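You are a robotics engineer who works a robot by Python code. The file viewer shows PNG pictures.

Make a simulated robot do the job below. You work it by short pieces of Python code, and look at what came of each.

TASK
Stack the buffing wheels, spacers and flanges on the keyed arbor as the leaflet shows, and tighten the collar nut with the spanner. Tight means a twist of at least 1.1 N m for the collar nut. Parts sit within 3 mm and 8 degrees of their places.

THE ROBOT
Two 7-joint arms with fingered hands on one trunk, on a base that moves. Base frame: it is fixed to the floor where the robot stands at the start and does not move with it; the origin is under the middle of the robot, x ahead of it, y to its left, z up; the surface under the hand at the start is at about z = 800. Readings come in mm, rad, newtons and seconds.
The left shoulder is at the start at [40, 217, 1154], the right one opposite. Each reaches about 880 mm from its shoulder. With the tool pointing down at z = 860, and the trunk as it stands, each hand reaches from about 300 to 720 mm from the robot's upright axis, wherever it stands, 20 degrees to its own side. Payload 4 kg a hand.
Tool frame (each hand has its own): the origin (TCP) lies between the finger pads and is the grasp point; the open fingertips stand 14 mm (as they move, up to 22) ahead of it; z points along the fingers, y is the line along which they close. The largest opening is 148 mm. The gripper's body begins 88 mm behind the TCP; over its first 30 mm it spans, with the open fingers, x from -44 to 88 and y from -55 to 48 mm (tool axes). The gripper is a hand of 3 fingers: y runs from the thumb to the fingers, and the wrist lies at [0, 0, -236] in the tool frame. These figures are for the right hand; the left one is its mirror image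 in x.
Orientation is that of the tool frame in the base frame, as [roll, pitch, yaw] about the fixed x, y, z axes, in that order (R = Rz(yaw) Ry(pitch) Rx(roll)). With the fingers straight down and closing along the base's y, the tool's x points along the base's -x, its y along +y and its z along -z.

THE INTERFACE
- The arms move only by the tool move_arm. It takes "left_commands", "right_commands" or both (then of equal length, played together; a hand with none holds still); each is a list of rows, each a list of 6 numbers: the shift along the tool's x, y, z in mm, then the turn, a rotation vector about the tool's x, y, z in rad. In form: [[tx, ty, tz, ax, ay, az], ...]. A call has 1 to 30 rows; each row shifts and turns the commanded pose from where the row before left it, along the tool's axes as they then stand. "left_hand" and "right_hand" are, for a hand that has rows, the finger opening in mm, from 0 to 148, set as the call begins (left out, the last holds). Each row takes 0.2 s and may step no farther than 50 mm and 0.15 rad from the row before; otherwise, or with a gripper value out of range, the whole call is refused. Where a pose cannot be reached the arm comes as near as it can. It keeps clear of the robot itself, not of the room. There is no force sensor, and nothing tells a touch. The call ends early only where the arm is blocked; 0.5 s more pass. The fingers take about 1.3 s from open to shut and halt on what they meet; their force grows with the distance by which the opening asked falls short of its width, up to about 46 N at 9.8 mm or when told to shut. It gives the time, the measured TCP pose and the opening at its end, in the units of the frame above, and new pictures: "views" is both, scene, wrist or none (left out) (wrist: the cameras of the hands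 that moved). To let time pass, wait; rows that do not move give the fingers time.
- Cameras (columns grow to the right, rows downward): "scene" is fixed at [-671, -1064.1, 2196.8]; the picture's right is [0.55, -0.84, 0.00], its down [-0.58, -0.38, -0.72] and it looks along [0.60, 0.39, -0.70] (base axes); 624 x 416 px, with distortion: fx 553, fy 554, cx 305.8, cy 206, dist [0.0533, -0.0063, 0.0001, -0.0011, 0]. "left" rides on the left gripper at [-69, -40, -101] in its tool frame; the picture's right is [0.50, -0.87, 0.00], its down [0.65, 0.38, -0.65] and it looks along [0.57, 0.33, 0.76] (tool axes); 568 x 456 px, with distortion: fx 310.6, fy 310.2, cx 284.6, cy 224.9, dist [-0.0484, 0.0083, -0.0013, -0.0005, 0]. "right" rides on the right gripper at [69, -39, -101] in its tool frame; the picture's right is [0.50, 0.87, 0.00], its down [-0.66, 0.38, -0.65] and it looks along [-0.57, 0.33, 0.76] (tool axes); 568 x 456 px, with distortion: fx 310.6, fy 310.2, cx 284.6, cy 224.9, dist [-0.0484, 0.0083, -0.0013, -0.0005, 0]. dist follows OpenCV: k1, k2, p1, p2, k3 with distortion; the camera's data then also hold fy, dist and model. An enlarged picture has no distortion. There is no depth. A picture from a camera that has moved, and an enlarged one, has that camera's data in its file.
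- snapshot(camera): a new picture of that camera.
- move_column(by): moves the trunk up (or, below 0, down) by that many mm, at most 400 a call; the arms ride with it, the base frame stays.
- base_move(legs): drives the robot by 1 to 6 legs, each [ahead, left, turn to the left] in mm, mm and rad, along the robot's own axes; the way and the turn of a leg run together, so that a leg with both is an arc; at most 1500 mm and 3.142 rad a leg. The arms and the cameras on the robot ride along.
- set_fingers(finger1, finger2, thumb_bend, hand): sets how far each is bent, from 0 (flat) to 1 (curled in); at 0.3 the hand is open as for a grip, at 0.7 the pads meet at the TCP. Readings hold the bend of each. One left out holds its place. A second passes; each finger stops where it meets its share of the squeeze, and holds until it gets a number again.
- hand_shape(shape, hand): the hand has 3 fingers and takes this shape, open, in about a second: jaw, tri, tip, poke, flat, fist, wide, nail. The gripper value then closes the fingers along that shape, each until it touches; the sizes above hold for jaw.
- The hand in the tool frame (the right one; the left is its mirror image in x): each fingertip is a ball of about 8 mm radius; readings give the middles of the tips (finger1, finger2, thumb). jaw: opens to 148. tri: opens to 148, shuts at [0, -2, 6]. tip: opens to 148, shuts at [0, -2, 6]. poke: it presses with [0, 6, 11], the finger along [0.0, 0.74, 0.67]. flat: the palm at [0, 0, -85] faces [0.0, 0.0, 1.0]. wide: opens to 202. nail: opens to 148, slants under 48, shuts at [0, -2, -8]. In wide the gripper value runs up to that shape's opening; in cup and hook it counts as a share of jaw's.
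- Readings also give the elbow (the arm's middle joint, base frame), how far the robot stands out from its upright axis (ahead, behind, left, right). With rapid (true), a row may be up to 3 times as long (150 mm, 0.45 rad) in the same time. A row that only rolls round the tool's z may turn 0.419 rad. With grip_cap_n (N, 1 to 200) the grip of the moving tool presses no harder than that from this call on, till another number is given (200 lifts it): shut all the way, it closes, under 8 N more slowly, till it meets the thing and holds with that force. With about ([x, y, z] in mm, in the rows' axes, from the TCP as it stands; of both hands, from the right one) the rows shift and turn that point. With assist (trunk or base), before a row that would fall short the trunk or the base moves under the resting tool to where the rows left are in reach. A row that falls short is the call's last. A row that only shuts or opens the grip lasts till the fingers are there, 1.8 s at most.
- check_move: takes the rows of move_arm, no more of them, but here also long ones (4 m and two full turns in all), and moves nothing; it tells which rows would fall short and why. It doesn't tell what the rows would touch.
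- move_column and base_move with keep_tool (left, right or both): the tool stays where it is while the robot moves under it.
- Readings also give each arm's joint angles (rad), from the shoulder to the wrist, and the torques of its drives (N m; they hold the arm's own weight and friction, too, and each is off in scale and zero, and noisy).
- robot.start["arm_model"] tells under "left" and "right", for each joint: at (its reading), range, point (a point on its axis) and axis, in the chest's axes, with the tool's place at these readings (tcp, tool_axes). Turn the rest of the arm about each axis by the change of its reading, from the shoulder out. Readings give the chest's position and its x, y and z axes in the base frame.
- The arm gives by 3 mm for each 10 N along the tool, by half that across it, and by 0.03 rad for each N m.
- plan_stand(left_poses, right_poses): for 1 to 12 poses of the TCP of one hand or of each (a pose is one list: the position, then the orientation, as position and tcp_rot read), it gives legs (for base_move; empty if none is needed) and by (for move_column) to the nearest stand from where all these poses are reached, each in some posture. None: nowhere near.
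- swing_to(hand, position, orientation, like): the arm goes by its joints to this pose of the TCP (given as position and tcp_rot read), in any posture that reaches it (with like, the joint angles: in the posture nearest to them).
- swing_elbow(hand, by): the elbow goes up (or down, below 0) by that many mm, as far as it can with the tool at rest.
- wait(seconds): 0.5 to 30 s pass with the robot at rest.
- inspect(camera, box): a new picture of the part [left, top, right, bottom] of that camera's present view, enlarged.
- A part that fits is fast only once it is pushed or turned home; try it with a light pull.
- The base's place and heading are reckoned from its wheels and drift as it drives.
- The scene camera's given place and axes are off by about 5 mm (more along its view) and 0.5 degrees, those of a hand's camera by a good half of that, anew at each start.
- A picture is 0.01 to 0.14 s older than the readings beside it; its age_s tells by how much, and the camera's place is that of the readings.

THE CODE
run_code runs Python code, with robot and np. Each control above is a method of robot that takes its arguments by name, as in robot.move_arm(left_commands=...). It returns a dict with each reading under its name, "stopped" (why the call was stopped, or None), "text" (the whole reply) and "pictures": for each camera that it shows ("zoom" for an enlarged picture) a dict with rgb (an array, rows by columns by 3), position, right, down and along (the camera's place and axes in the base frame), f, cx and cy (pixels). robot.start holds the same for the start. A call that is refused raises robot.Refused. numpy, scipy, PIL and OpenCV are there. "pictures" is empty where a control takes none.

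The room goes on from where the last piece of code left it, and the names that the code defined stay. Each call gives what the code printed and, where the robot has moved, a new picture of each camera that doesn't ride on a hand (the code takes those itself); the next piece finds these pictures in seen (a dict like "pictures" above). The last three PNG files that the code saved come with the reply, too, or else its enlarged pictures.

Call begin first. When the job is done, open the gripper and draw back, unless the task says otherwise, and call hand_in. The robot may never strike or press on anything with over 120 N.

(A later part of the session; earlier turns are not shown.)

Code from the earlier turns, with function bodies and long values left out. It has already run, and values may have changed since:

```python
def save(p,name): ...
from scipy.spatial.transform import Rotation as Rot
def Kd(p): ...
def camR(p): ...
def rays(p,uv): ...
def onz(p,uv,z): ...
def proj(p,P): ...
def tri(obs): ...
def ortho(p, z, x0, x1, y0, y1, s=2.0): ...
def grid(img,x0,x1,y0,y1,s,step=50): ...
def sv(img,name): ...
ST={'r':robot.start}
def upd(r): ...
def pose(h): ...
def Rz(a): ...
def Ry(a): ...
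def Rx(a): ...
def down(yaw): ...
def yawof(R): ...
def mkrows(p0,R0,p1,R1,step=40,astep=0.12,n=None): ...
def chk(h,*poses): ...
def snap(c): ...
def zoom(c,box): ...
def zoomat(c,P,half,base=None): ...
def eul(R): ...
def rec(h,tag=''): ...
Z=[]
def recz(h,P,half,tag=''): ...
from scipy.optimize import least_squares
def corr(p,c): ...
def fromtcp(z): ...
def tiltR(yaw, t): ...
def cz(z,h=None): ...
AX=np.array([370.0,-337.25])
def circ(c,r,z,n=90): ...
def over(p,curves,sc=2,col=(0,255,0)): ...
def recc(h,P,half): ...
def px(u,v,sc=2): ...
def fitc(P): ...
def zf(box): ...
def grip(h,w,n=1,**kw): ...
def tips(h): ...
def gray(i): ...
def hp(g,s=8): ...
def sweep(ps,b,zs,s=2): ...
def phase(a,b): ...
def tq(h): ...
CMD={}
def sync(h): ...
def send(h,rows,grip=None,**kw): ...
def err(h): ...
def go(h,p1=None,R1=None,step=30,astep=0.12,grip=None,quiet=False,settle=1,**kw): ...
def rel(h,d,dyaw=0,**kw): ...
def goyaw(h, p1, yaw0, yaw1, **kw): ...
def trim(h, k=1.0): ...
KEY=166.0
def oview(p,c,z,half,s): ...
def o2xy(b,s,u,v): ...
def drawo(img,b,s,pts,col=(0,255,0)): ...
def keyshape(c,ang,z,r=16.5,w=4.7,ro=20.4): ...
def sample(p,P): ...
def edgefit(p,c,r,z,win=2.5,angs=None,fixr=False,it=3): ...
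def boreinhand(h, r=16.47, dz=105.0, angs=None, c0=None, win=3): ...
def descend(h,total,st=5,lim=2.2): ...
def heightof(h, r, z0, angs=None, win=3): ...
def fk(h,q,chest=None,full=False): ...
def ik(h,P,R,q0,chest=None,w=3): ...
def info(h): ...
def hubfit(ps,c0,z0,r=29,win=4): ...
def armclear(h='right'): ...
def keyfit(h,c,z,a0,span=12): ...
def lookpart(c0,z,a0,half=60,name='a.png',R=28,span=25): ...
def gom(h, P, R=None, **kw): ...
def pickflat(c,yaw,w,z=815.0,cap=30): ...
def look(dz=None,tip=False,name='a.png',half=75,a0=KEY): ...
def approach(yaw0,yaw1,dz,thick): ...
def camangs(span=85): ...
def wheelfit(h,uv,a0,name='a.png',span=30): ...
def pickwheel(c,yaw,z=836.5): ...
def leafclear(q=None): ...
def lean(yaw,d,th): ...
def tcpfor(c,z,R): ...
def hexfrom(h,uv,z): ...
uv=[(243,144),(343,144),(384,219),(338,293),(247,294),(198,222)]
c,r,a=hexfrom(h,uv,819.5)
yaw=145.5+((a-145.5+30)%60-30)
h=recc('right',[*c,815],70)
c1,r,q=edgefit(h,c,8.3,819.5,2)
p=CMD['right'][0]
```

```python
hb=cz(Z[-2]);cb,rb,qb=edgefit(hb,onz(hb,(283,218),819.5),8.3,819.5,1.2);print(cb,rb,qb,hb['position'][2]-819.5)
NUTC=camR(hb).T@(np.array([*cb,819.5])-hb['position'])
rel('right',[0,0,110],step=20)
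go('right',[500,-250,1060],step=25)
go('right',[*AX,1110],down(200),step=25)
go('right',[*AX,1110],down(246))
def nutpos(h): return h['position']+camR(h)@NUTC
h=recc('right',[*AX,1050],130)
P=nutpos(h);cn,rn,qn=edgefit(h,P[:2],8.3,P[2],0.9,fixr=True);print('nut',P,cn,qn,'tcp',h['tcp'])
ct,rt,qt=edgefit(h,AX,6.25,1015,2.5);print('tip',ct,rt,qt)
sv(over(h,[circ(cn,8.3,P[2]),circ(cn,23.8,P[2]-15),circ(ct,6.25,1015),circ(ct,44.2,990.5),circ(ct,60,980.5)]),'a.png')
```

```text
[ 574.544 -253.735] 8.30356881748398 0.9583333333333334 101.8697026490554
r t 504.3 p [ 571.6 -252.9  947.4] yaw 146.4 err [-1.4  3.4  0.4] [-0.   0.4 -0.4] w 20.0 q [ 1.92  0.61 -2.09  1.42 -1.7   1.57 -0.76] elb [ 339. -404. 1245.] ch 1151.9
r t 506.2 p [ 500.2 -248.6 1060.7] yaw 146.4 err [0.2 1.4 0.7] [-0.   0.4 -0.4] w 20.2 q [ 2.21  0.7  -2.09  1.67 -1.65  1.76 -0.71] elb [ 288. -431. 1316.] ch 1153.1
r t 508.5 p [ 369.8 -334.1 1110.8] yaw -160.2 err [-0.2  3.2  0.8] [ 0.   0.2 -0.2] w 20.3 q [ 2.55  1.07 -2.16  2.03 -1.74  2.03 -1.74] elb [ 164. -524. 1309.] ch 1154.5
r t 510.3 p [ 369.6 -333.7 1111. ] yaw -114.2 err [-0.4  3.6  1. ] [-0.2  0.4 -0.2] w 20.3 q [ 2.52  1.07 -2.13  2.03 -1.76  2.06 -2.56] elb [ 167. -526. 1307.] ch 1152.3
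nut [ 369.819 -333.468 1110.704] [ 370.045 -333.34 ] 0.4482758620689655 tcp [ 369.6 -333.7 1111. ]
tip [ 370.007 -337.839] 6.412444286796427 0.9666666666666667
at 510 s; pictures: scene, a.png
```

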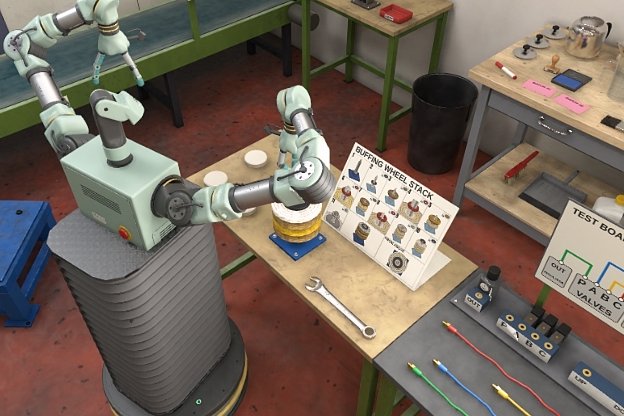

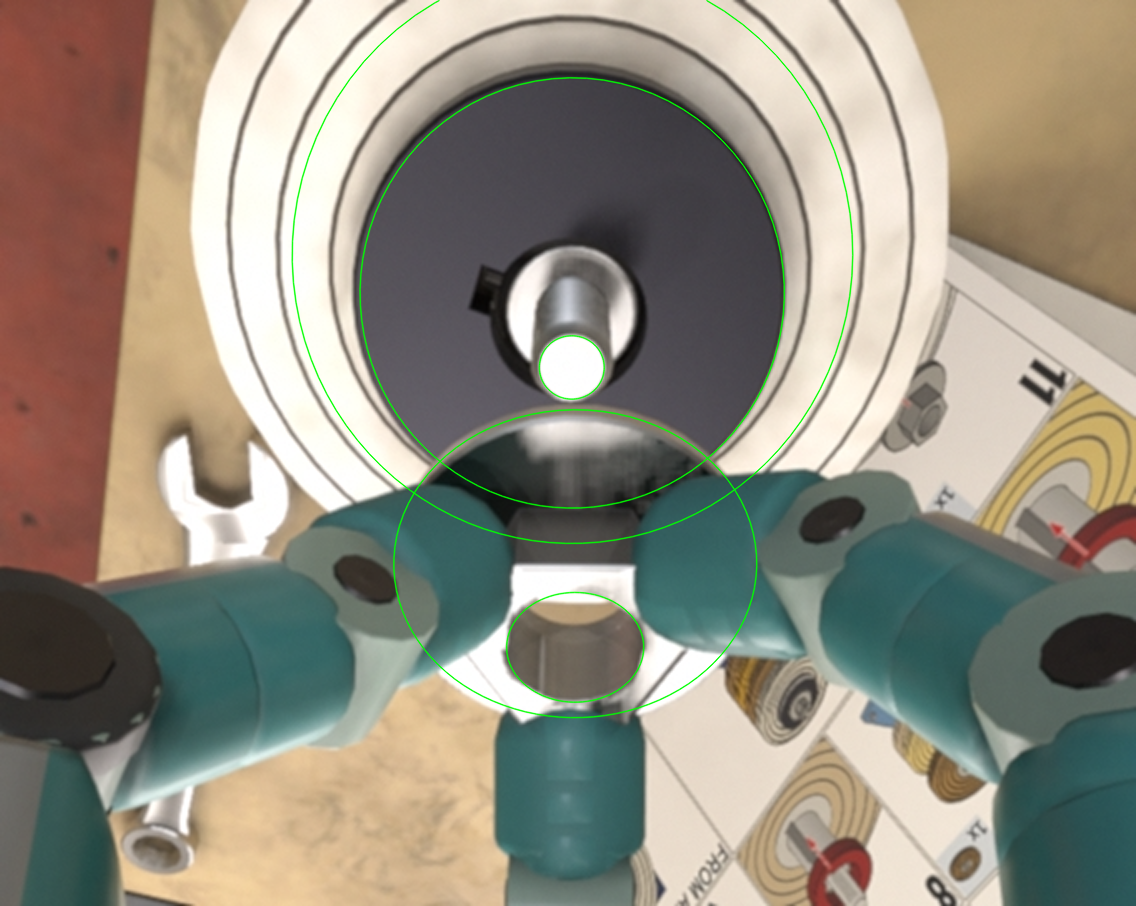

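```python
def ringfit(h,c0,r,z,angs,win=2.5):
    c=np.array(c0[:2],float);a=np.radians(angs)
    for k in range(3):
        rr=r+np.arange(-win,win+.01,0.1)
        P=np.stack([c[0]+np.outer(np.cos(a),rr),c[1]+np.outer(np.sin(a),rr),np.full((len(a),len(rr)),z)],-1)
        I=sample(h,P).sum(-1); d=(I[:,:-20]+I[:,20:])/2-I[:,10:-10]; j=d.argmax(1); ok=d.max(1)>0.4*np.median(d.max(1))
        E=P[np.arange(len(a)),j+10,:2]
        s=least_squares(lambda x:np.linalg.norm(E[ok]-x[:2],axis=1)-x[2],np.r_[c,r],loss='cauchy',f_scale=0.2);c=s.x[:2];r=s.x[2];win=2
    return c,r,np.mean(np.abs(s.fun)<.3)
print(ringfit(h,ct,51,980.5,camangs(130),3.5),ringfit(h,ct,62,980.5,camangs(130),3.5))
rel('right',[*(ct-P[:2]),-40],step=15)
rel('right',[0,0,-31],step=8)
def nutlook(name='a.png'):
    h=recc('right',[*AX,1005],150)
    P=nutpos(h)
    c1,r1,q1=ringfit(h,AX,51.3,980.5,camangs(85),3.5)
    print('nut',P,'ring',c1,round(r1,2),round(q1,2),'tcp',h['tcp'])
    sv(over(h,[circ(P,8.3,P[2]),circ(P,23.8,P[2]-15),circ(c1,r1,980.5),circ(c1,6.25,1015)]),name)
    return h,P,c1
h,P,c1=nutlook()
```

```text
(array([ 369.447, -337.248]), np.float64(51.282663686156646), np.float64(1.0)) (array([ 369.475, -337.236]), np.float64(62.390033972656646), np.float64(0.9850746268656716))
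r t 511.4 p [ 371.1 -338.3 1071.1] yaw -114.2 err [0.9 3.3 1.1] [ 0.1  0.1 -0.2] w 20.3 q [ 2.45  1.12 -2.13  2.09 -1.79  1.97 -2.49] elb [ 166. -536. 1284.] ch 1152.3
r t 512.7 p [ 368.4 -338.7 1039.6] yaw -114.2 err [-1.8  2.9  0.6] [ 0.1  0.1 -0.2] w 20.3 q [ 2.38  1.15 -2.14  2.14 -1.83  1.9  -2.43] elb [ 170. -539. 1268.] ch 1152.3
nut [ 369.212 -338.254 1038.421] ring [ 368.615 -337.352] 50.99 1.0 tcp [ 368.4 -338.7 1039.6]
at 513 s; pictures: scene, a.png
```

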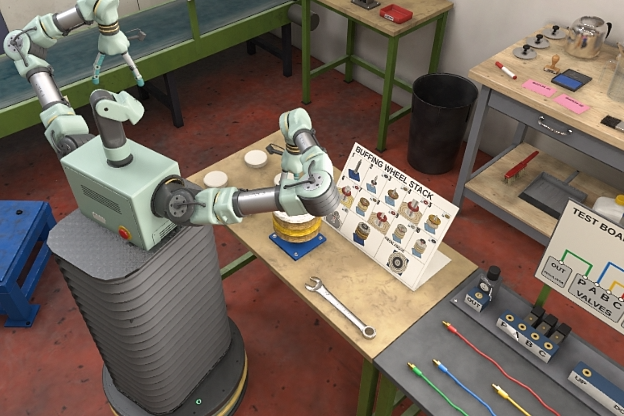

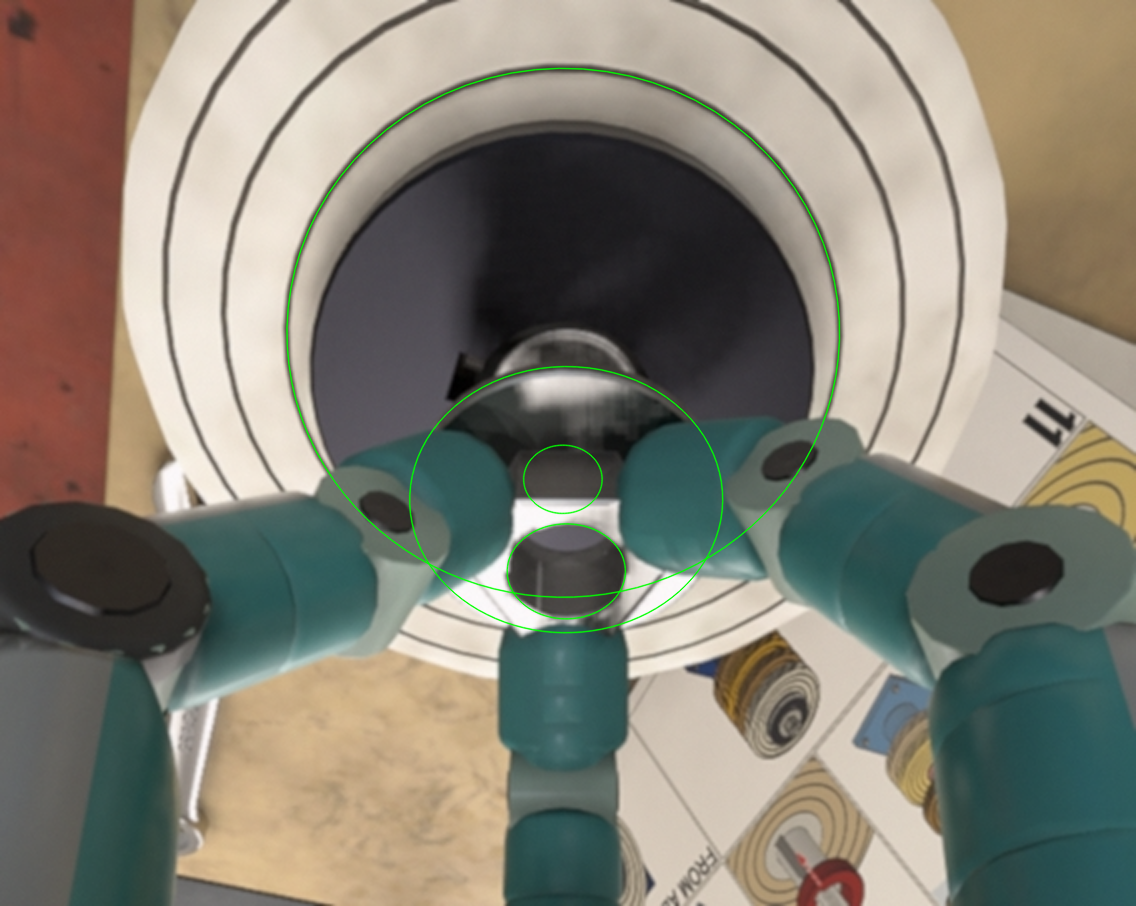

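```python
rel('right',[0.2,0.2,0])
for i in range(10):
    rel('right',[0,0,-2],quiet=True)
    e,a=err('right');print(round(CMD['right'][0][2],1),e.round(1),a.round(1),tq('right').round(1),np.array(ST['r']['right_fingertips'])[:,2],ST['r']['right_grip_width'])
    if e[2]>2.6: break
h,P,c1=nutlook()
save(recc('right',P,60),'b.png')
```

```text
r t 513.1 p [ 368.2 -338.6 1039.5] yaw -114.2 err [-2.2  2.8  0.5] [ 0.1  0.1 -0.2] w 20.3 q [ 2.38  1.15 -2.14  2.14 -1.83  1.9  -2.43] elb [ 170. -539. 1268.] ch 1152.3
1037.0 [0.2 2.5 0.2] [ 0.1  0.1 -0.2] [10.3 -7.7  5.6 -1.7 -0.  -0.1  0. ] [5.2 5.1 4.8] 20.3
1035.0 [-1.3  2.3  0.8] [ 0.1  0.1 -0.2] [10.2 -7.7  5.7 -1.9 -0.  -0.2  0.1] [5.2 5.1 4.8] 20.3
1033.0 [-0.2  3.   0.3] [ 0.1  0.1 -0.2] [10.4 -8.5  5.9 -1.9  0.  -0.1  0. ] [5.2 5.1 4.8] 20.3
1031.0 [0.  3.2 0.3] [ 0.1  0.1 -0.2] [ 9.8 -7.5  4.9 -2.4 -0.2 -0.2 -0. ] [4.8 5.1 4.8] 20.3
1029.0 [-0.4  3.2  0.7] [ 0.1  0.1 -0.2] [10.1 -7.5  5.5 -1.8 -0.2 -0.1  0. ] [4.9 5.  4.8] 20.3
1027.0 [-0.5  3.5  0. ] [ 0.1  0.1 -0.2] [10.2 -7.3  5.2 -2.2 -0.3 -0.1  0.1] [4.9 5.  4.8] 20.3
1025.0 [-0.3  2.6  1.4] [ 0.1  0.1 -0.2] [10.2 -7.2  5.3 -2.  -0.4 -0.1  0.1] [4.9 5.  4.8] 20.3
1023.0 [-1.5  3.1  2.5] [ 0.1  0.1 -0.2] [10.2 -7.4  5.2 -2.  -0.5 -0.2  0.1] [4.9 5.2 4.8] 20.3
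1021.0 [-2.   3.7  0.6] [ 0.1  0.1 -0.2] [10.4 -7.4  5.3 -1.9 -0.5 -0.2  0. ] [4.9 5.2 4.8] 20.3
1019.0 [-0.5  3.6  0.3] [ 0.1  0.1 -0.2] [10.4 -7.3  5.7 -2.  -0.3 -0.2  0.1] [4.9 5.2 4.8] 20.3
nut [ 371.111 -337.505 1020.015] ring [ 370.407 -337.571] 51.4 1.0 tcp [ 369.9 -337.8 1019.3]
at 518 s; pictures: scene, a.png, b.png
```

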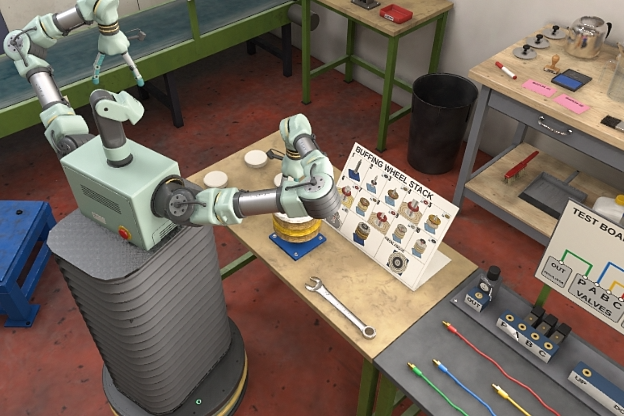

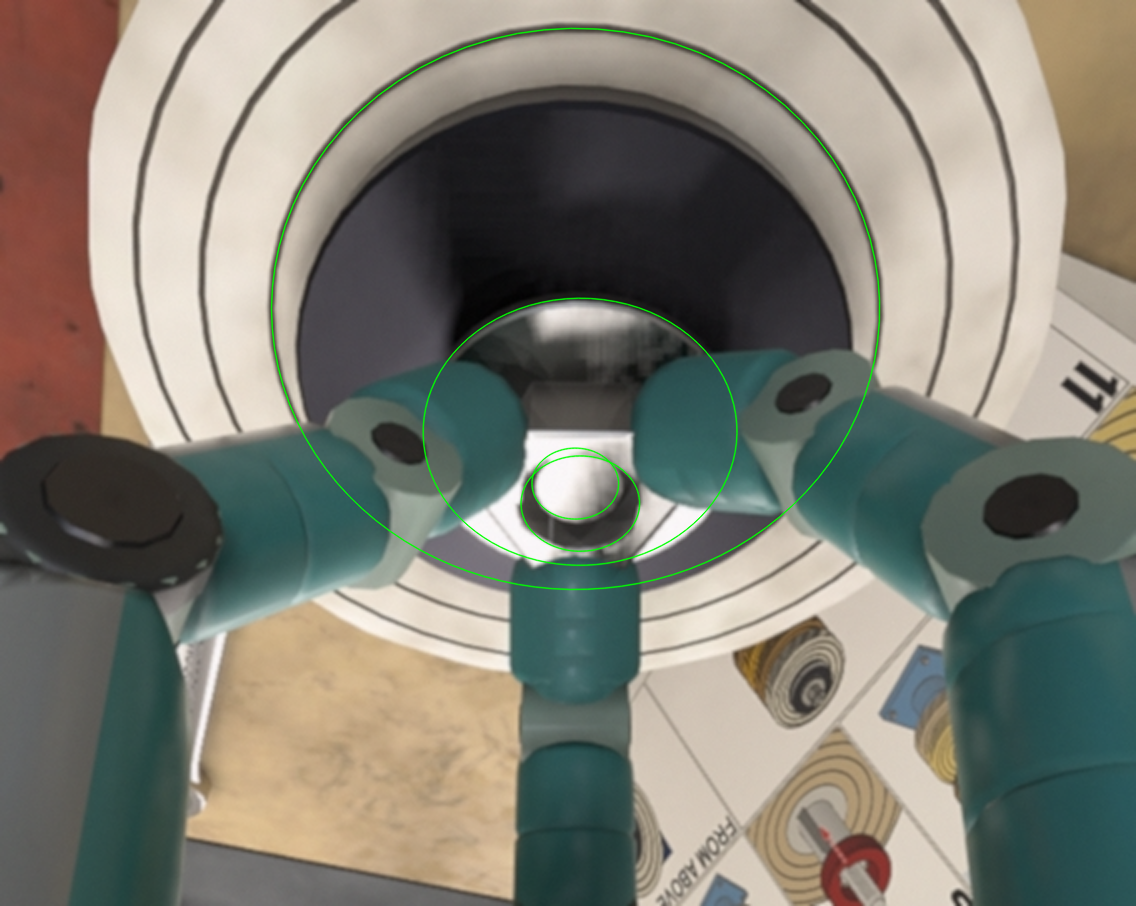

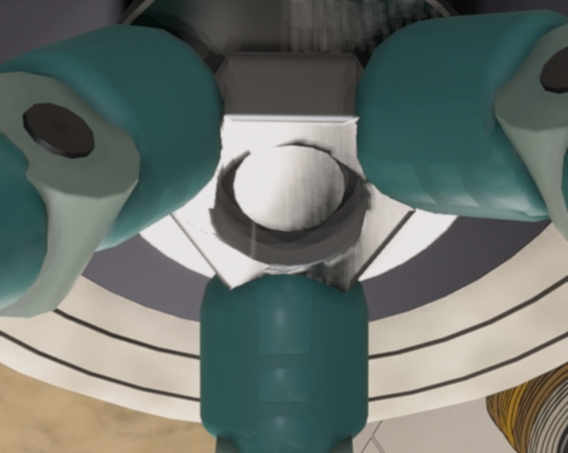

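```python
for i in range(8):
    rel('right',[0,0,-1.5],quiet=True)
    e,a=err('right');print(round(CMD['right'][0][2],1),e.round(1),a.round(1),tq('right').round(1),np.array(ST['r']['right_fingertips'])[:,2],ST['r']['right_grip_width'])
    if e[2]>2.6: break
h,P,c1=nutlook()
save(recc('right',P,60),'b.png')
```

```text
1017.5 [-1.5  4.5  1. ] [ 0.1  0.1 -0.2] [11.5 -7.   5.1 -2.  -0.4  0.2  0. ] [4.9 5.2 4.8] 20.5
1016.0 [-1.5  4.6  2.4] [ 0.1  0.  -0.2] [ 9.6 -7.7  5.  -2.3 -0.4 -0.   0. ] [5.1 5.2 4.8] 20.5
1014.5 [-1.5  4.7  3.6] [ 0.1  0.  -0.2] [ 8.9 -7.8  4.  -2.1 -0.3 -0.1  0. ] [5.1 5.2 4.8] 20.6
nut [ 368.676 -337.44  1017.808] ring [ 368.129 -337.637] 51.23 1.0 tcp [ 368.9 -336.7 1018.1]
at 520 s; pictures: scene, a.png, b.png
```

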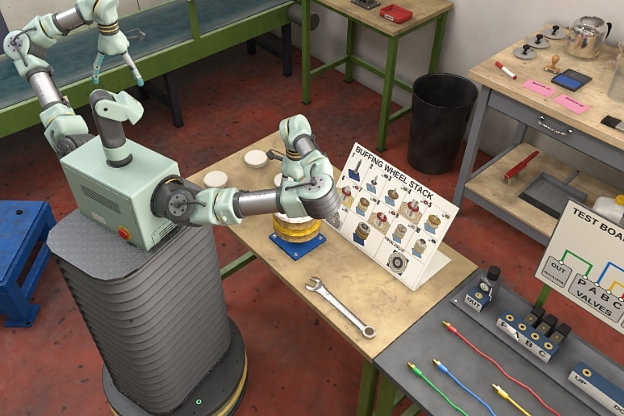

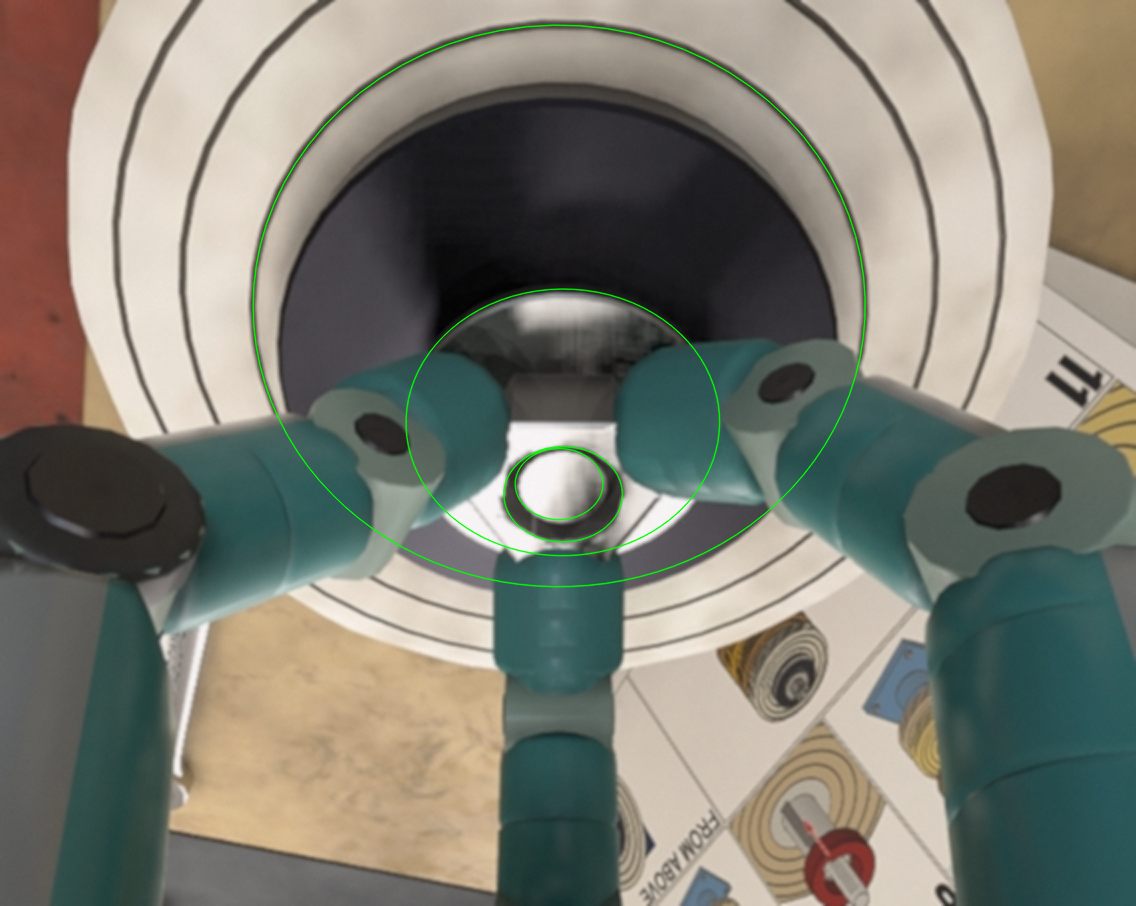

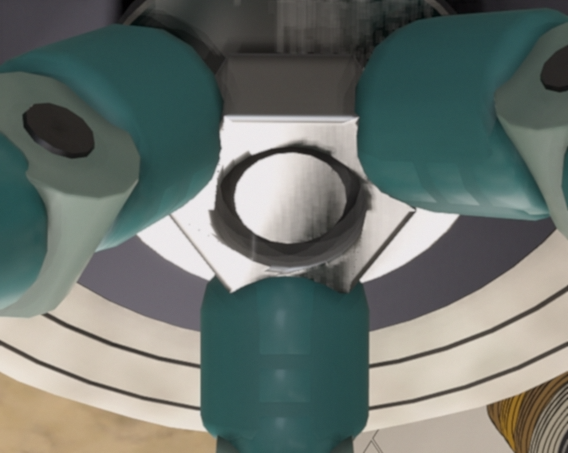

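```python
def stat(tag=''):
    e,a=err('right');print(tag,'yaw %.1f'%yawof(CMD['right'][1]),'cmd',CMD['right'][0].round(1),'z',pose('right')[0][2],'e',e.round(1),a.round(1),tq('right').round(2),'q7',ST['r']['right_joint angles'][6],'w',ST['r']['right_grip_width'])
def roll(deg,d=(0,0,0),n=None,**kw):
    # turn about the vertical by deg (below 0: clockwise from above)
    p,R=CMD['right'];n=n or int(np.ceil(abs(np.radians(deg))/0.14));rows=[]
    for i in range(n):
        rows.append([float(x) for x in list(R.T@np.array(d,float)/n)+[0,0,-np.radians(deg)/n]])
        R=R@Rot.from_rotvec([0,0,-np.radians(deg)/n]).as_matrix()
    return send('right',rows+[[0.]*6],**kw)
rel('right',[-0.2,0.8,0.7],quiet=True)
for i in range(5):
    ok=roll(-60,[0,0.3,-0.25]);stat()
    if not ok or abs(tq('right')[6])>0.45: break
h=recc('right',[*AX,1015],60);save(h,'b.png')
P=nutpos(h);ct,rt,qt=edgefit(h,P[:2],6.25,1015,2);print(P,ct,rt,qt)
```

```text
yaw -174.0 cmd [ 370.2 -340.3 1014.9] z 1018.2 e [-0.2  2.4  3.3] [0.1 0.2 0.2] [ 8.34 -6.39  4.   -1.55 -0.05  0.41  0.12] q7 -1.365 w 20.3
 yaw 126.0 cmd [ 370.2 -340.  1014.7] z 1018.0 e [0.3 2.5 3.3] [0.  0.1 0.1] [ 9.17 -5.48  4.57 -1.17 -0.3   0.27  0.1 ] q7 -0.323 w 20.3
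 yaw 66.0 cmd [ 370.2 -339.7 1014.4] z 1017.7 e [0.7 2.4 3.3] [ 0.1 -0.1 -0.1] [ 9.68 -5.15  4.73 -0.79  0.19  0.6   0.1 ] q7 0.714 w 20.2
 yaw 6.0 cmd [ 370.2 -339.4 1014.2] z 1017.2 e [0.7 1.8 3. ] [-0.1 -0.3  0. ] [ 9.02 -4.42  4.67 -0.54  0.37  0.45  0.1 ] q7 1.742 w 20.2
 yaw -54.0 cmd [ 370.2 -339.1 1013.9] z 1015.1 e [0.6 0.6 1.2] [ 0.1  0.1 -0.2] [10.69 -4.42  4.44 -1.4   0.45  0.22  0.1 ] q7 2.779 w 21.0
[ 370.594 -338.163 1016.416] [ 371.771 -338.281] 6.26458863998968 0.9833333333333333
at 531 s; pictures: scene, b.png
```

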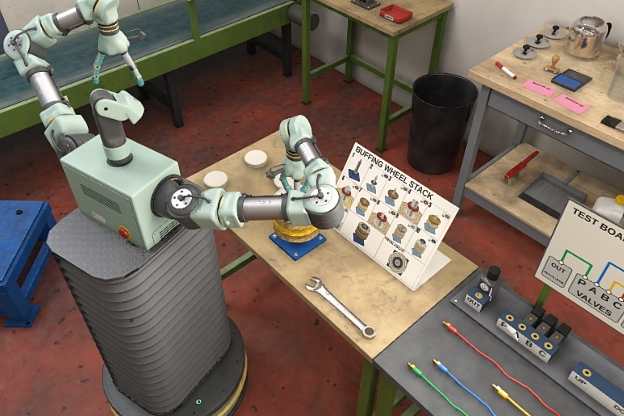

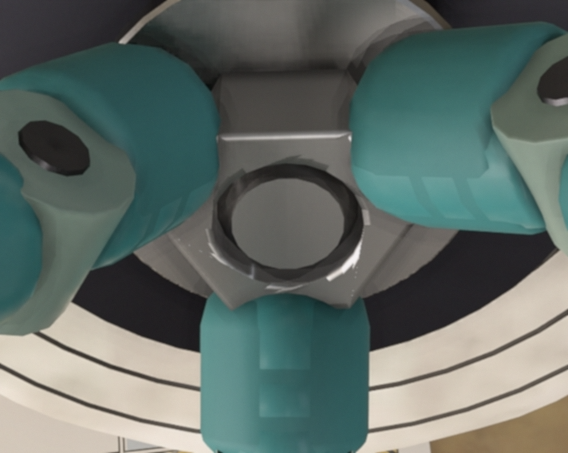

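```python
def nuttop(name='b.png'):
    # the nut's top relative to the stud's tip (z 1015), from the parallax of bore and tip
    h=recc('right',[*AX,1014],60);P=nutpos(h)
    ct,rt,qt=edgefit(h,AX,6.25,1015,2.2);ct,rt,qt=edgefit(h,ct,6.25,1015,1.0)
    sv(over(h,[circ(ct,6.25,1015)],sc=1),name)
    o=h['position'];d=ct-o[:2];k=(d@d)/((P[:2]-o[:2])@d)
    print('nut top by hand',round(P[2],1),'by parallax',round(o[2]+(P[2]-o[2])*k,1),'tip',ct,round(rt,2),round(qt,2))
    return h,P,ct
def rewind(zn,deg=300,cap=22):
    grip('right',44,1)
    p=CMD['right'][0]
    assert roll(deg,[370.2-p[0],-340.3-p[1],zn+1.0-p[2]],n=int(np.ceil(deg/18)));stat('open')
    grip('right',6,grip_cap_n=cap);grip('right',6,1);tips('right')
def stroke(n=5,deg=60,tmax=0.35):
    rel('right',[0,0,-2.0],quiet=True,settle=0)
    for i in range(n):
        ok=roll(-deg,[0,0.25*deg/60,-2*deg/360]);stat()
        if not ok or abs(tq('right')[6])>tmax: print('resists');break
rewind(1016.4);nuttop('a.png');stroke();h,P,ct=nuttop()
```

```text
open yaw -114.0 cmd [ 370.2 -340.3 1017.4] z 1018.2 e [-0.3  0.6  0.8] [0.1 0.1 0.1] [11.07 -7.5   5.71 -1.87  0.11 -0.01 -0.03] q7 -2.396 w 45.3
w 24.4 bend [0.65, 0.67, 0.64] r [17.639 15.339 16.903] z [4.4 3.9 4. ]
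nut top by hand 1017.8 by parallax 1018.3 tip [ 369.743 -338.809] 6.25 0.99
 yaw -174.0 cmd [ 370.2 -340.  1015.1] z 1017.3 e [-1.7  1.   2.2] [ 0.1  0.3 -0.1] [ 9.86 -7.44  5.41 -2.27 -0.4  -0.03  0.08] q7 -1.358 w 25.6
 yaw 126.0 cmd [ 370.2 -339.8 1014.7] z 1018.0 e [-0.6  2.8  3.3] [ 0.2  0.4 -0. ] [10.41 -6.73  5.44 -2.83 -0.95  0.08  0.07] q7 -0.319 w 25.3
 yaw 66.0 cmd [ 370.2 -339.5 1014.4] z 1017.5 e [-0.5  2.9  3.1] [-0.   0.  -0.2] [11.59 -5.6   4.76 -2.1  -0.92  0.4   0.1 ] q7 0.723 w 25.3
 yaw 6.0 cmd [ 370.2 -339.3 1014.1] z 1017.4 e [1.3 1.7 3.3] [-0.  -0.2 -0. ] [10.92 -3.51  5.87 -1.42 -0.31  0.84  0.11] q7 1.742 w 25.3
 yaw -54.0 cmd [ 370.2 -339.  1013.7] z 1016.1 e [0.8 0.9 2.4] [-0.  -0.3 -0.2] [12.   -4.64  5.54 -1.93  0.13  0.61  0.1 ] q7 2.782 w 25.3
nut top by hand 1016.0 by parallax 1015.7 tip [ 371.276 -338.43 ] 6.25 0.87
at 549 s; pictures: scene, a.png, b.png
```

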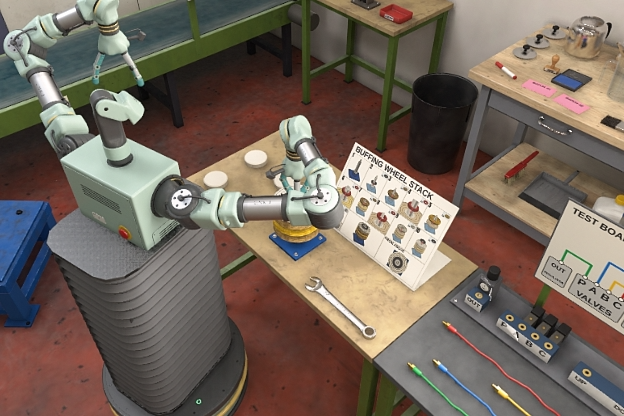

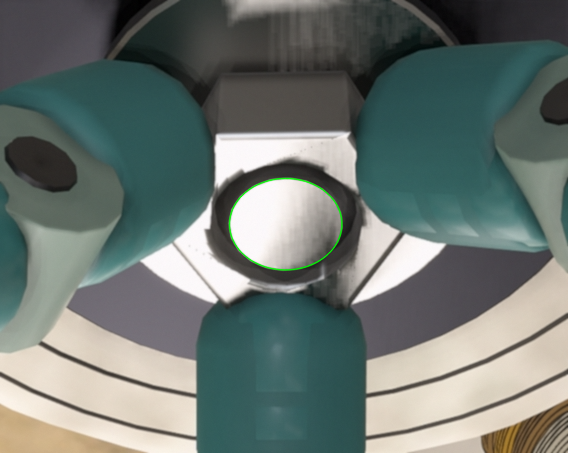

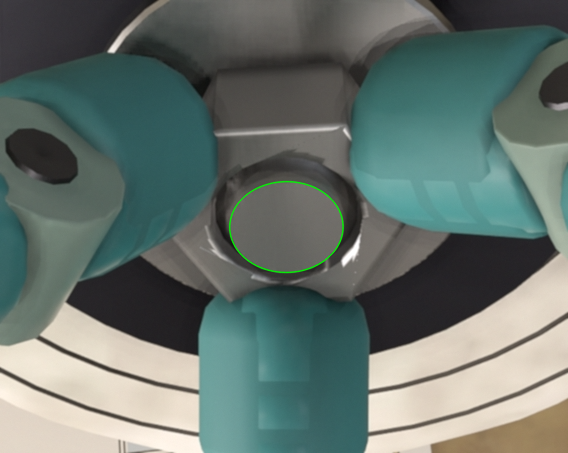

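```python
rewind(1014.0);stroke();h,P,ct=nuttop('a.png')
if abs(tq('right')[6])<0.3:
    rewind(1012.3);stroke();h,P,ct=nuttop('b.png')
```

```text
open yaw -114.0 cmd [ 370.2 -340.3 1015. ] z 1019.5 e [-0.4 -1.6  4.5] [0.  0.3 0.1] [10.53 -8.64  5.28 -2.01  0.11 -0.05 -0.01] q7 -2.41 w 43.3
w 21.0 bend [0.67, 0.7, 0.66] r [15.298 11.5   11.6  ] z [4.5 3.  3.3]
 yaw -174.0 cmd [ 370.2 -340.1 1012.7] z 1022.3 e [-2.4  1.1  9.6] [0.3 0.1 0.1] [ 7.99 -7.32  2.54 -1.97 -0.82 -0.61  0.12] q7 -1.374 w 20.8
 yaw 126.0 cmd [ 370.2 -339.8 1012.3] z 1021.0 e [-2.   2.4  8.7] [0.2 0.1 0.5] [ 7.9  -4.74  3.17 -3.32 -1.94 -0.08  0.09] q7 -0.344 w 21.4
 yaw 66.0 cmd [ 370.2 -339.6 1012. ] z 1020.6 e [1.1 2.1 8.6] [ 0.5 -0.   0.3] [ 7.15 -3.12  2.32 -2.34 -1.21  0.83  0.14] q7 0.695 w 21.8
 yaw 6.0 cmd [ 370.2 -339.3 1011.7] z 1021.9 e [ 1.   2.4 10.2] [ 0.5 -0.1  0.7] [ 8.02 -2.67  2.98 -1.35 -0.68  0.9   0.09] q7 1.719 w 21.2
 yaw -54.0 cmd [ 370.2 -339.1 1011.3] z 1019.8 e [0.1 0.6 8.5] [ 0.  -0.2  0.5] [ 7.86 -2.    2.95 -1.07 -0.27  1.    0.08] q7 2.749 w 21.2
nut top by hand 1020.7 by parallax 1020.0 tip [ 370.887 -339.016] 6.29 0.59
open yaw -114.0 cmd [ 370.2 -340.3 1013.3] z 1019.7 e [-1.8 -4.4  6.4] [0.1 0.2 0.1] [10.86 -7.76  5.38 -1.92  0.04  0.02 -0.01] q7 -2.419 w 42.8
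w 23.0 bend [0.66, 0.7, 0.65] r [16.1   10.107 13.11 ] z [3.7 2.2 3.2]
 yaw -174.0 cmd [ 370.2 -340.1 1011. ] z 1020.4 e [-2.6 -0.2  9.4] [0.  0.3 0.2] [ 8.64 -7.09  4.49 -3.14 -1.24 -0.98  0.11] q7 -1.375 w 23.7
 yaw 126.0 cmd [ 370.2 -339.8 1010.6] z 1020.1 e [-1.8  2.7  9.5] [0.2 0.5 0.7] [ 9.03 -5.    3.87 -4.22 -2.68 -0.48  0.13] q7 -0.351 w 23.7
 yaw 66.0 cmd [ 370.2 -339.6 1010.3] z 1020.6 e [-0.5  3.3 10.3] [0.4 0.1 0.4] [ 8.64 -3.93  2.75 -3.33 -2.17  0.59  0.09] q7 0.693 w 23.3
 yaw 6.0 cmd [ 370.2 -339.3 1010. ] z 1022.0 e [ 1.2  1.7 12. ] [0.3 0.  0.5] [ 8.17 -3.15  2.64 -1.74 -0.99  1.1   0.12] q7 1.716 w 22.0
 yaw -54.0 cmd [ 370.2 -339.1 1009.6] z 1021.1 e [ 1.4 -1.8 11.5] [ 0.4 -0.1  0.4] [ 6.87 -2.48  2.64 -0.26  0.29  1.15  0.09] q7 2.744 w 22.1
nut top by hand 1020.0 by parallax 1021.3 tip [ 370.905 -338.152] 6.27 0.76
at 586 s; pictures: scene, a.png, b.png
```

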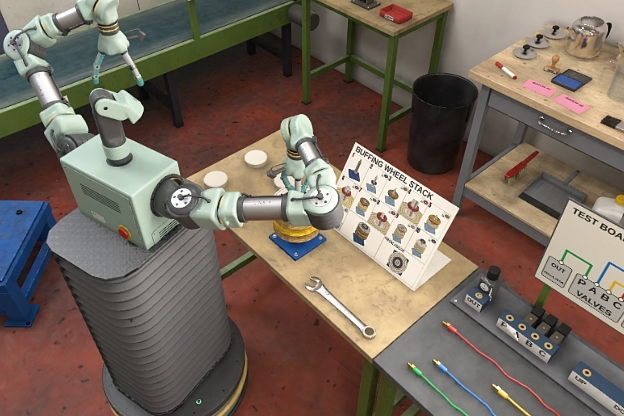

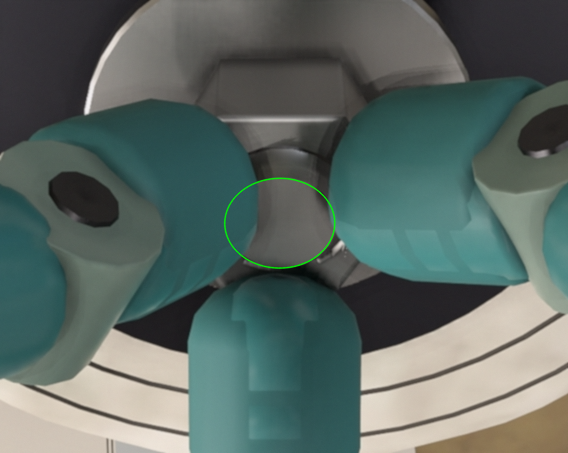

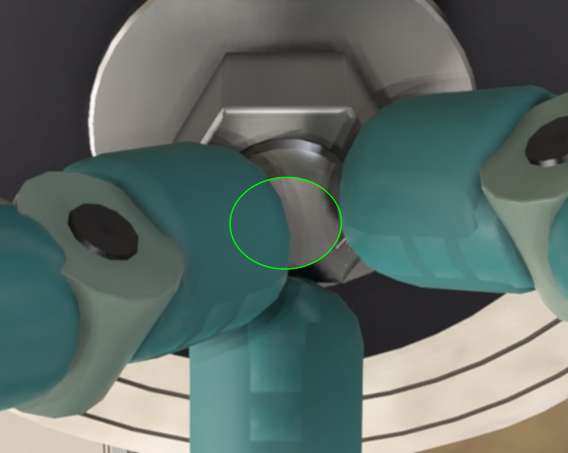

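```python
grip('right',46,2);stat('opened')
sync('right')
p=CMD['right'][0]
go('right',[370.4,-338,1030],down(-54),step=5)
h=recc('right',[*AX,1005],75)
ct,rt,qt=edgefit(h,AX,6.25,1015,2.2);ct,rt,qt=edgefit(h,ct,6.25,1015,1.0);print(ct,rt,qt)
def hexp(c,a,z,r=13.7):
    t=np.radians(a+60*np.arange(7));return np.c_[c[0]+r*np.cos(t),c[1]+r*np.sin(t),np.full(7,z)]
sv(over(h,[circ(ct,6.25,1015),hexp(ct,-54,1010),circ(ct,23.8,995),circ(ct,44.2,990.5),keyshape(ct,KEY,990.5)]),'a.png')
```

```text
opened yaw -54.0 cmd [ 370.2 -339.1 1009.6] z 1017.1 e [-2.3 -4.1  7.5] [0.2 0.3 0.1] [10.99 -4.75  5.69 -1.08  0.04  0.03  0.03] q7 2.751 w 46.9
r t 587.7 p [ 372.4 -336.9 1029.2] yaw -54.0 err [ 2.   1.1 -0.8] [-0.2  0.1 -0. ] w 47.0 q [ 2.    1.2  -1.7   2.15 -2.02  2.12  2.75] elb [ 189. -545. 1218.] ch 1154.5
[ 371.759 -338.274] 7.177388083352057 0.5102040816326531
at 588 s; pictures: scene, a.png
```

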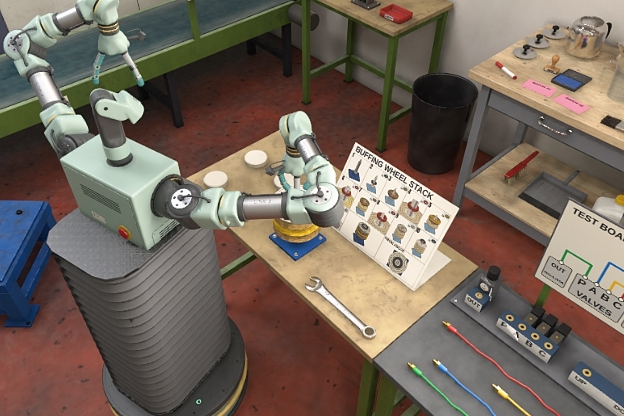

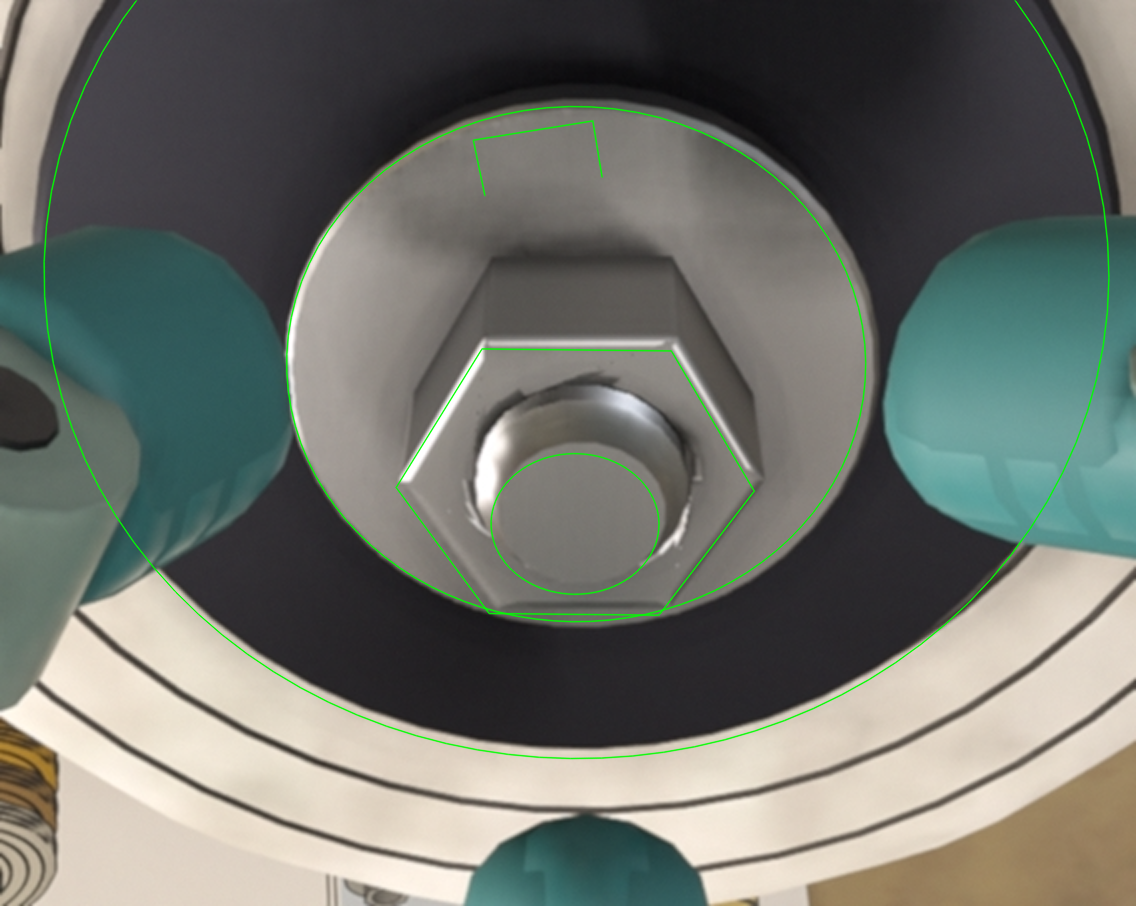

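```python
assert roll(300,[0,-1.5,0],n=17);stat('open')
trim('right',0.7)
go('right',[370.2,-337.6,1011.6],step=5);stat()
grip('right',6,grip_cap_n=20);grip('right',6,1);tips('right');stat('shut')
h=recc('right',[*AX,1010],75);save(h,'a.png')
for i in range(10):
    ok=roll(-30,[0,0.1,-0.17]);stat()
    if not ok or abs(tq('right')[6])>0.25: print('resists');break
h=recc('right',[*AX,1010],75);save(h,'b.png')
```

```text
open yaw -114.0 cmd [ 370.4 -339.5 1030. ] z 1030.8 e [1.1 0.3 0.8] [-0.1 -0.1 -0.1] [ 9.85 -8.11  5.55 -1.69  0.01 -0.12  0.04] q7 -2.414 w 47.0
r t 593.0 p [ 372.5 -337.6 1011.9] yaw -114.2 err [2.3 0.  0.3] [-0.2 -0.  -0.1] w 47.0 q [ 2.32  1.16 -2.16  2.17 -1.85  1.83 -2.38] elb [ 179. -541. 1256.] ch 1152.0
 yaw -114.1 cmd [ 370.2 -337.6 1011.6] z 1011.9 e [2.3 0.  0.3] [-0.2 -0.  -0.1] [10.26 -7.36  5.49 -1.44 -0.01 -0.15  0.03] q7 -2.375 w 47.0
w 24.5 bend [0.66, 0.66, 0.63] r [17.047 15.706 18.2  ] z [3.8 3.9 4.3]
shut yaw -114.1 cmd [ 370.2 -337.6 1011.6] z 1011.1 e [ 1.1  0.2 -0.5] [-0.1  0.1  0. ] [10.73 -7.63  6.37 -2.49  0.04 -0.59  0.02] q7 -2.375 w 24.5
 yaw -144.1 cmd [ 370.2 -337.5 1011.4] z 1010.2 e [ 1.  -0.6 -1.2] [-0.1  0.   0.1] [10.52 -8.57  6.29 -2.02 -0.01 -0.56  0.01] q7 -1.855 w 23.9
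 yaw -174.1 cmd [ 370.2 -337.4 1011.3] z 1010.1 e [ 0.6 -0.4 -1.2] [-0.1  0.1  0.2] [11.18 -8.43  6.63 -2.6  -0.23 -0.97  0.08] q7 -1.339 w 23.9
 yaw 155.9 cmd [ 370.2 -337.3 1011.1] z 1011.4 e [-0.9 -0.3  0.3] [-0.   0.2  0.1] [12.27 -7.    6.71 -2.43 -0.61 -0.75  0.04] q7 -0.819 w 24.0
 yaw 125.9 cmd [ 370.2 -337.2 1010.9] z 1011.3 e [-0.8 -0.2  0.4] [0.1 0.2 0.2] [11.41 -6.82  6.93 -2.47 -0.64 -0.87  0.09] q7 -0.305 w 23.9
 yaw 95.9 cmd [ 370.2 -337.1 1010.7] z 1011.2 e [-0.9  0.   0.5] [-0.   0.1 -0.2] [11.73 -6.92  6.34 -2.61 -0.71 -0.57  0.07] q7 0.222 w 23.7
 yaw 65.9 cmd [ 370.2 -337.  1010.6] z 1009.8 e [ 0.4  1.  -0.8] [0.1 0.3 0.1] [11.95 -5.63  6.26 -2.52 -0.84 -0.17  0.08] q7 0.726 w 24.1
 yaw 35.9 cmd [ 370.2 -336.9 1010.4] z 1009.7 e [ 0.7  0.9 -0.7] [0.1 0.2 0. ] [12.03 -5.13  6.26 -2.65 -0.91 -0.17  0.06] q7 1.236 w 24.3
 yaw 5.9 cmd [ 370.2 -336.8 1010.2] z 1010.2 e [ 2.6 -0.8 -0. ] [ 0.2 -0.   0.8] [11.7  -4.4   5.93 -1.97 -0.14  0.51  0.28] q7 1.744 w 23.8
resists
at 608 s; pictures: scene, a.png, b.png
```

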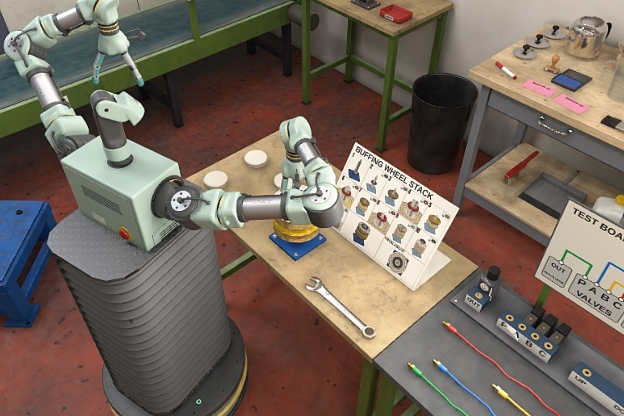

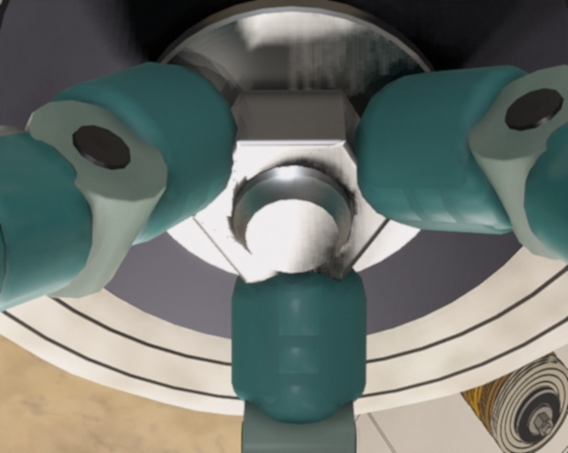

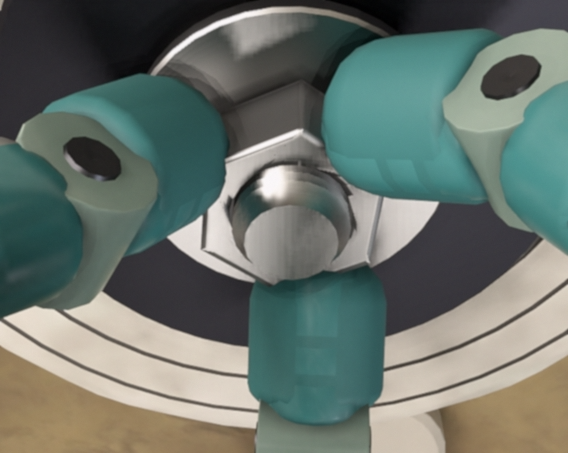

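```python
roll(10);grip('right',48,2);sync('right')
go('right',[370.2,-337.5,1050],step=10)
hn=recc('right',[*AX,1005],60);save(hn,'a.png')
go('right',[340,-420,1070],down(10))
go('right',[250,-580,1000],down(76),grip=80)
s1=cz(rec('right'))
b=(130,330,-780,-420)
sv(grid(ortho(s1,806,*b,3),*b,3,50),'b.png');save(s1,'c.png')
```

```text
r t 611.8 p [ 370.4 -336.5 1050.5] yaw 16.1 err [0.2 1.  0.5] [0. 0. 0.] w 47.5 q [ 2.17  1.18 -1.83  2.13 -1.94  2.09  1.52] elb [ 184. -540. 1243.] ch 1155.2
r t 613.2 p [ 339.1 -421.4 1071.5] yaw 9.7 err [-0.9 -1.4  1.5] [-0.1  0.1 -0.3] w 47.5 q [ 2.35  1.37 -1.92  2.06 -2.14  2.38  1.21] elb [ 118. -566. 1218.] ch 1155.2
r t 616.6 p [ 250.5 -577.5 1000.3] yaw 75.7 err [0.5 2.5 0.3] [-0.1  0.1 -0.3] w 79.0 q [ 1.96  1.81 -1.58  1.92 -2.55  2.54 -0.65] elb [ -12. -582. 1134.] ch 1155.6
at 617 s; pictures: scene, a.png, b.png, c.png
```

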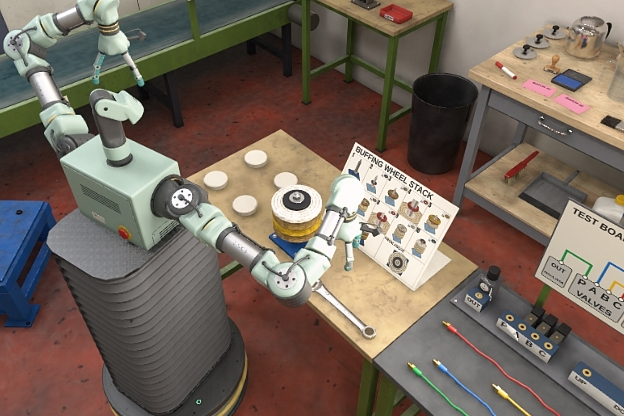

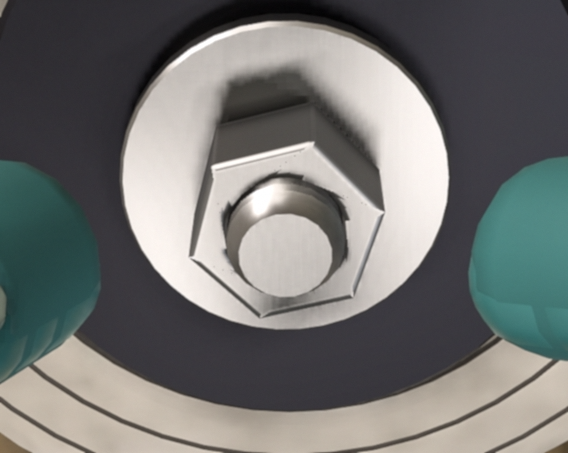

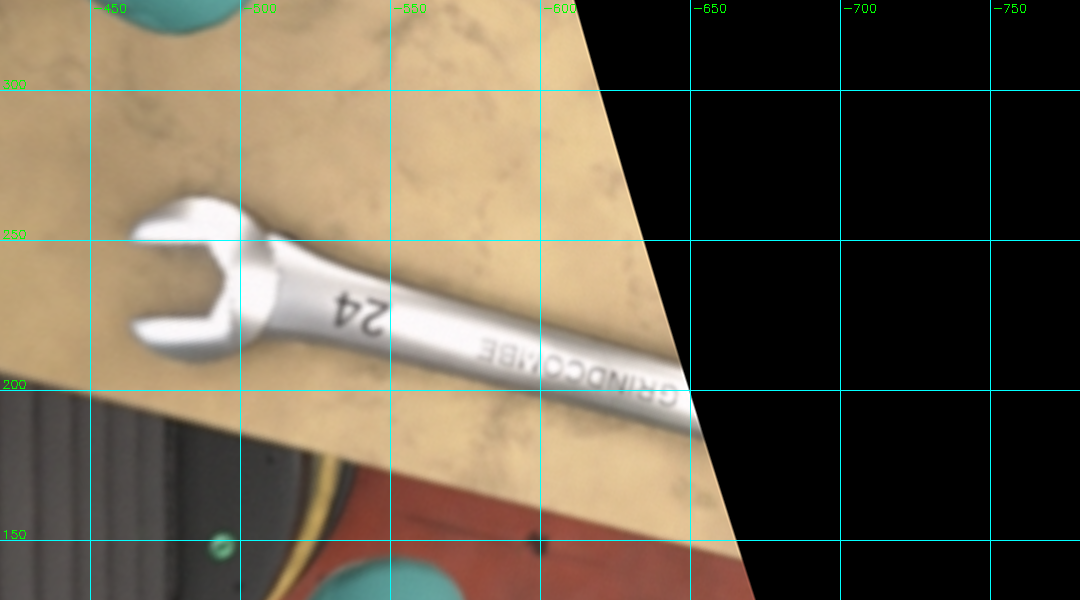

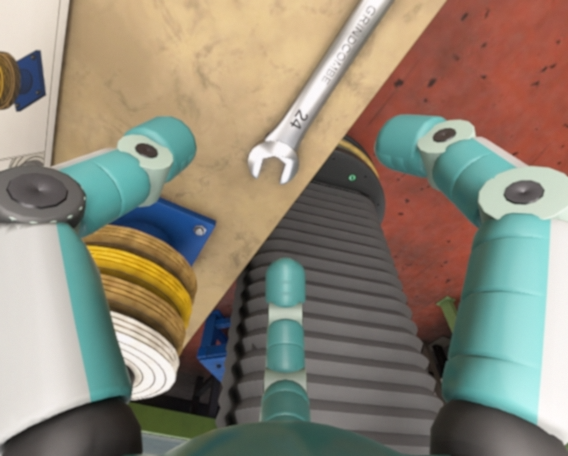

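```python
print(hexfrom(hn,[(212,168),(314,143),(383,212),(353,297),(262,317),(190,258)],1009.5))
sa=recc('right',[238,-485,806],45)
go('right',[215,-640,930],down(60))
s2=cz(rec('right'))
sb=recc('right',[238,-485,806],35)
go('right',[215,-660,930],down(-20))
s3=cz(rec('right'))
sv(np.hstack([sa['rgb'],sb['rgb']]),'a.png');sv(np.hstack([s2['rgb'],s3['rgb']]),'b.png')
b=(130,330,-780,-420)
sv(np.vstack([grid(ortho(s,806,*b,3),*b,3,50)[100:550] for s in (s2,s3)]),'c.png')
```

```text
(array([ 371.18 , -336.708]), np.float64(13.663332669850258), np.float64(-28.53871847041701))
r t 618.0 p [ 214.2 -638.6  931.5] yaw 59.8 err [-0.8  1.4  1.5] [-0.2  0.2 -0.2] w 79.0 q [ 1.95  1.94 -1.76  1.79 -2.45  2.2  -0.4 ] elb [ -53. -569. 1117.] ch 1160.0
r t 621.1 p [ 214.4 -659.9  929.6] yaw -20.1 err [-0.6  0.1 -0.4] [-0.2  0.1 -0.1] w 79.0 q [ 2.    1.92 -1.8   1.7  -2.48  2.2   0.93] elb [ -48. -569. 1118.] ch 1165.3
at 621 s; pictures: scene, a.png, b.png, c.png
```

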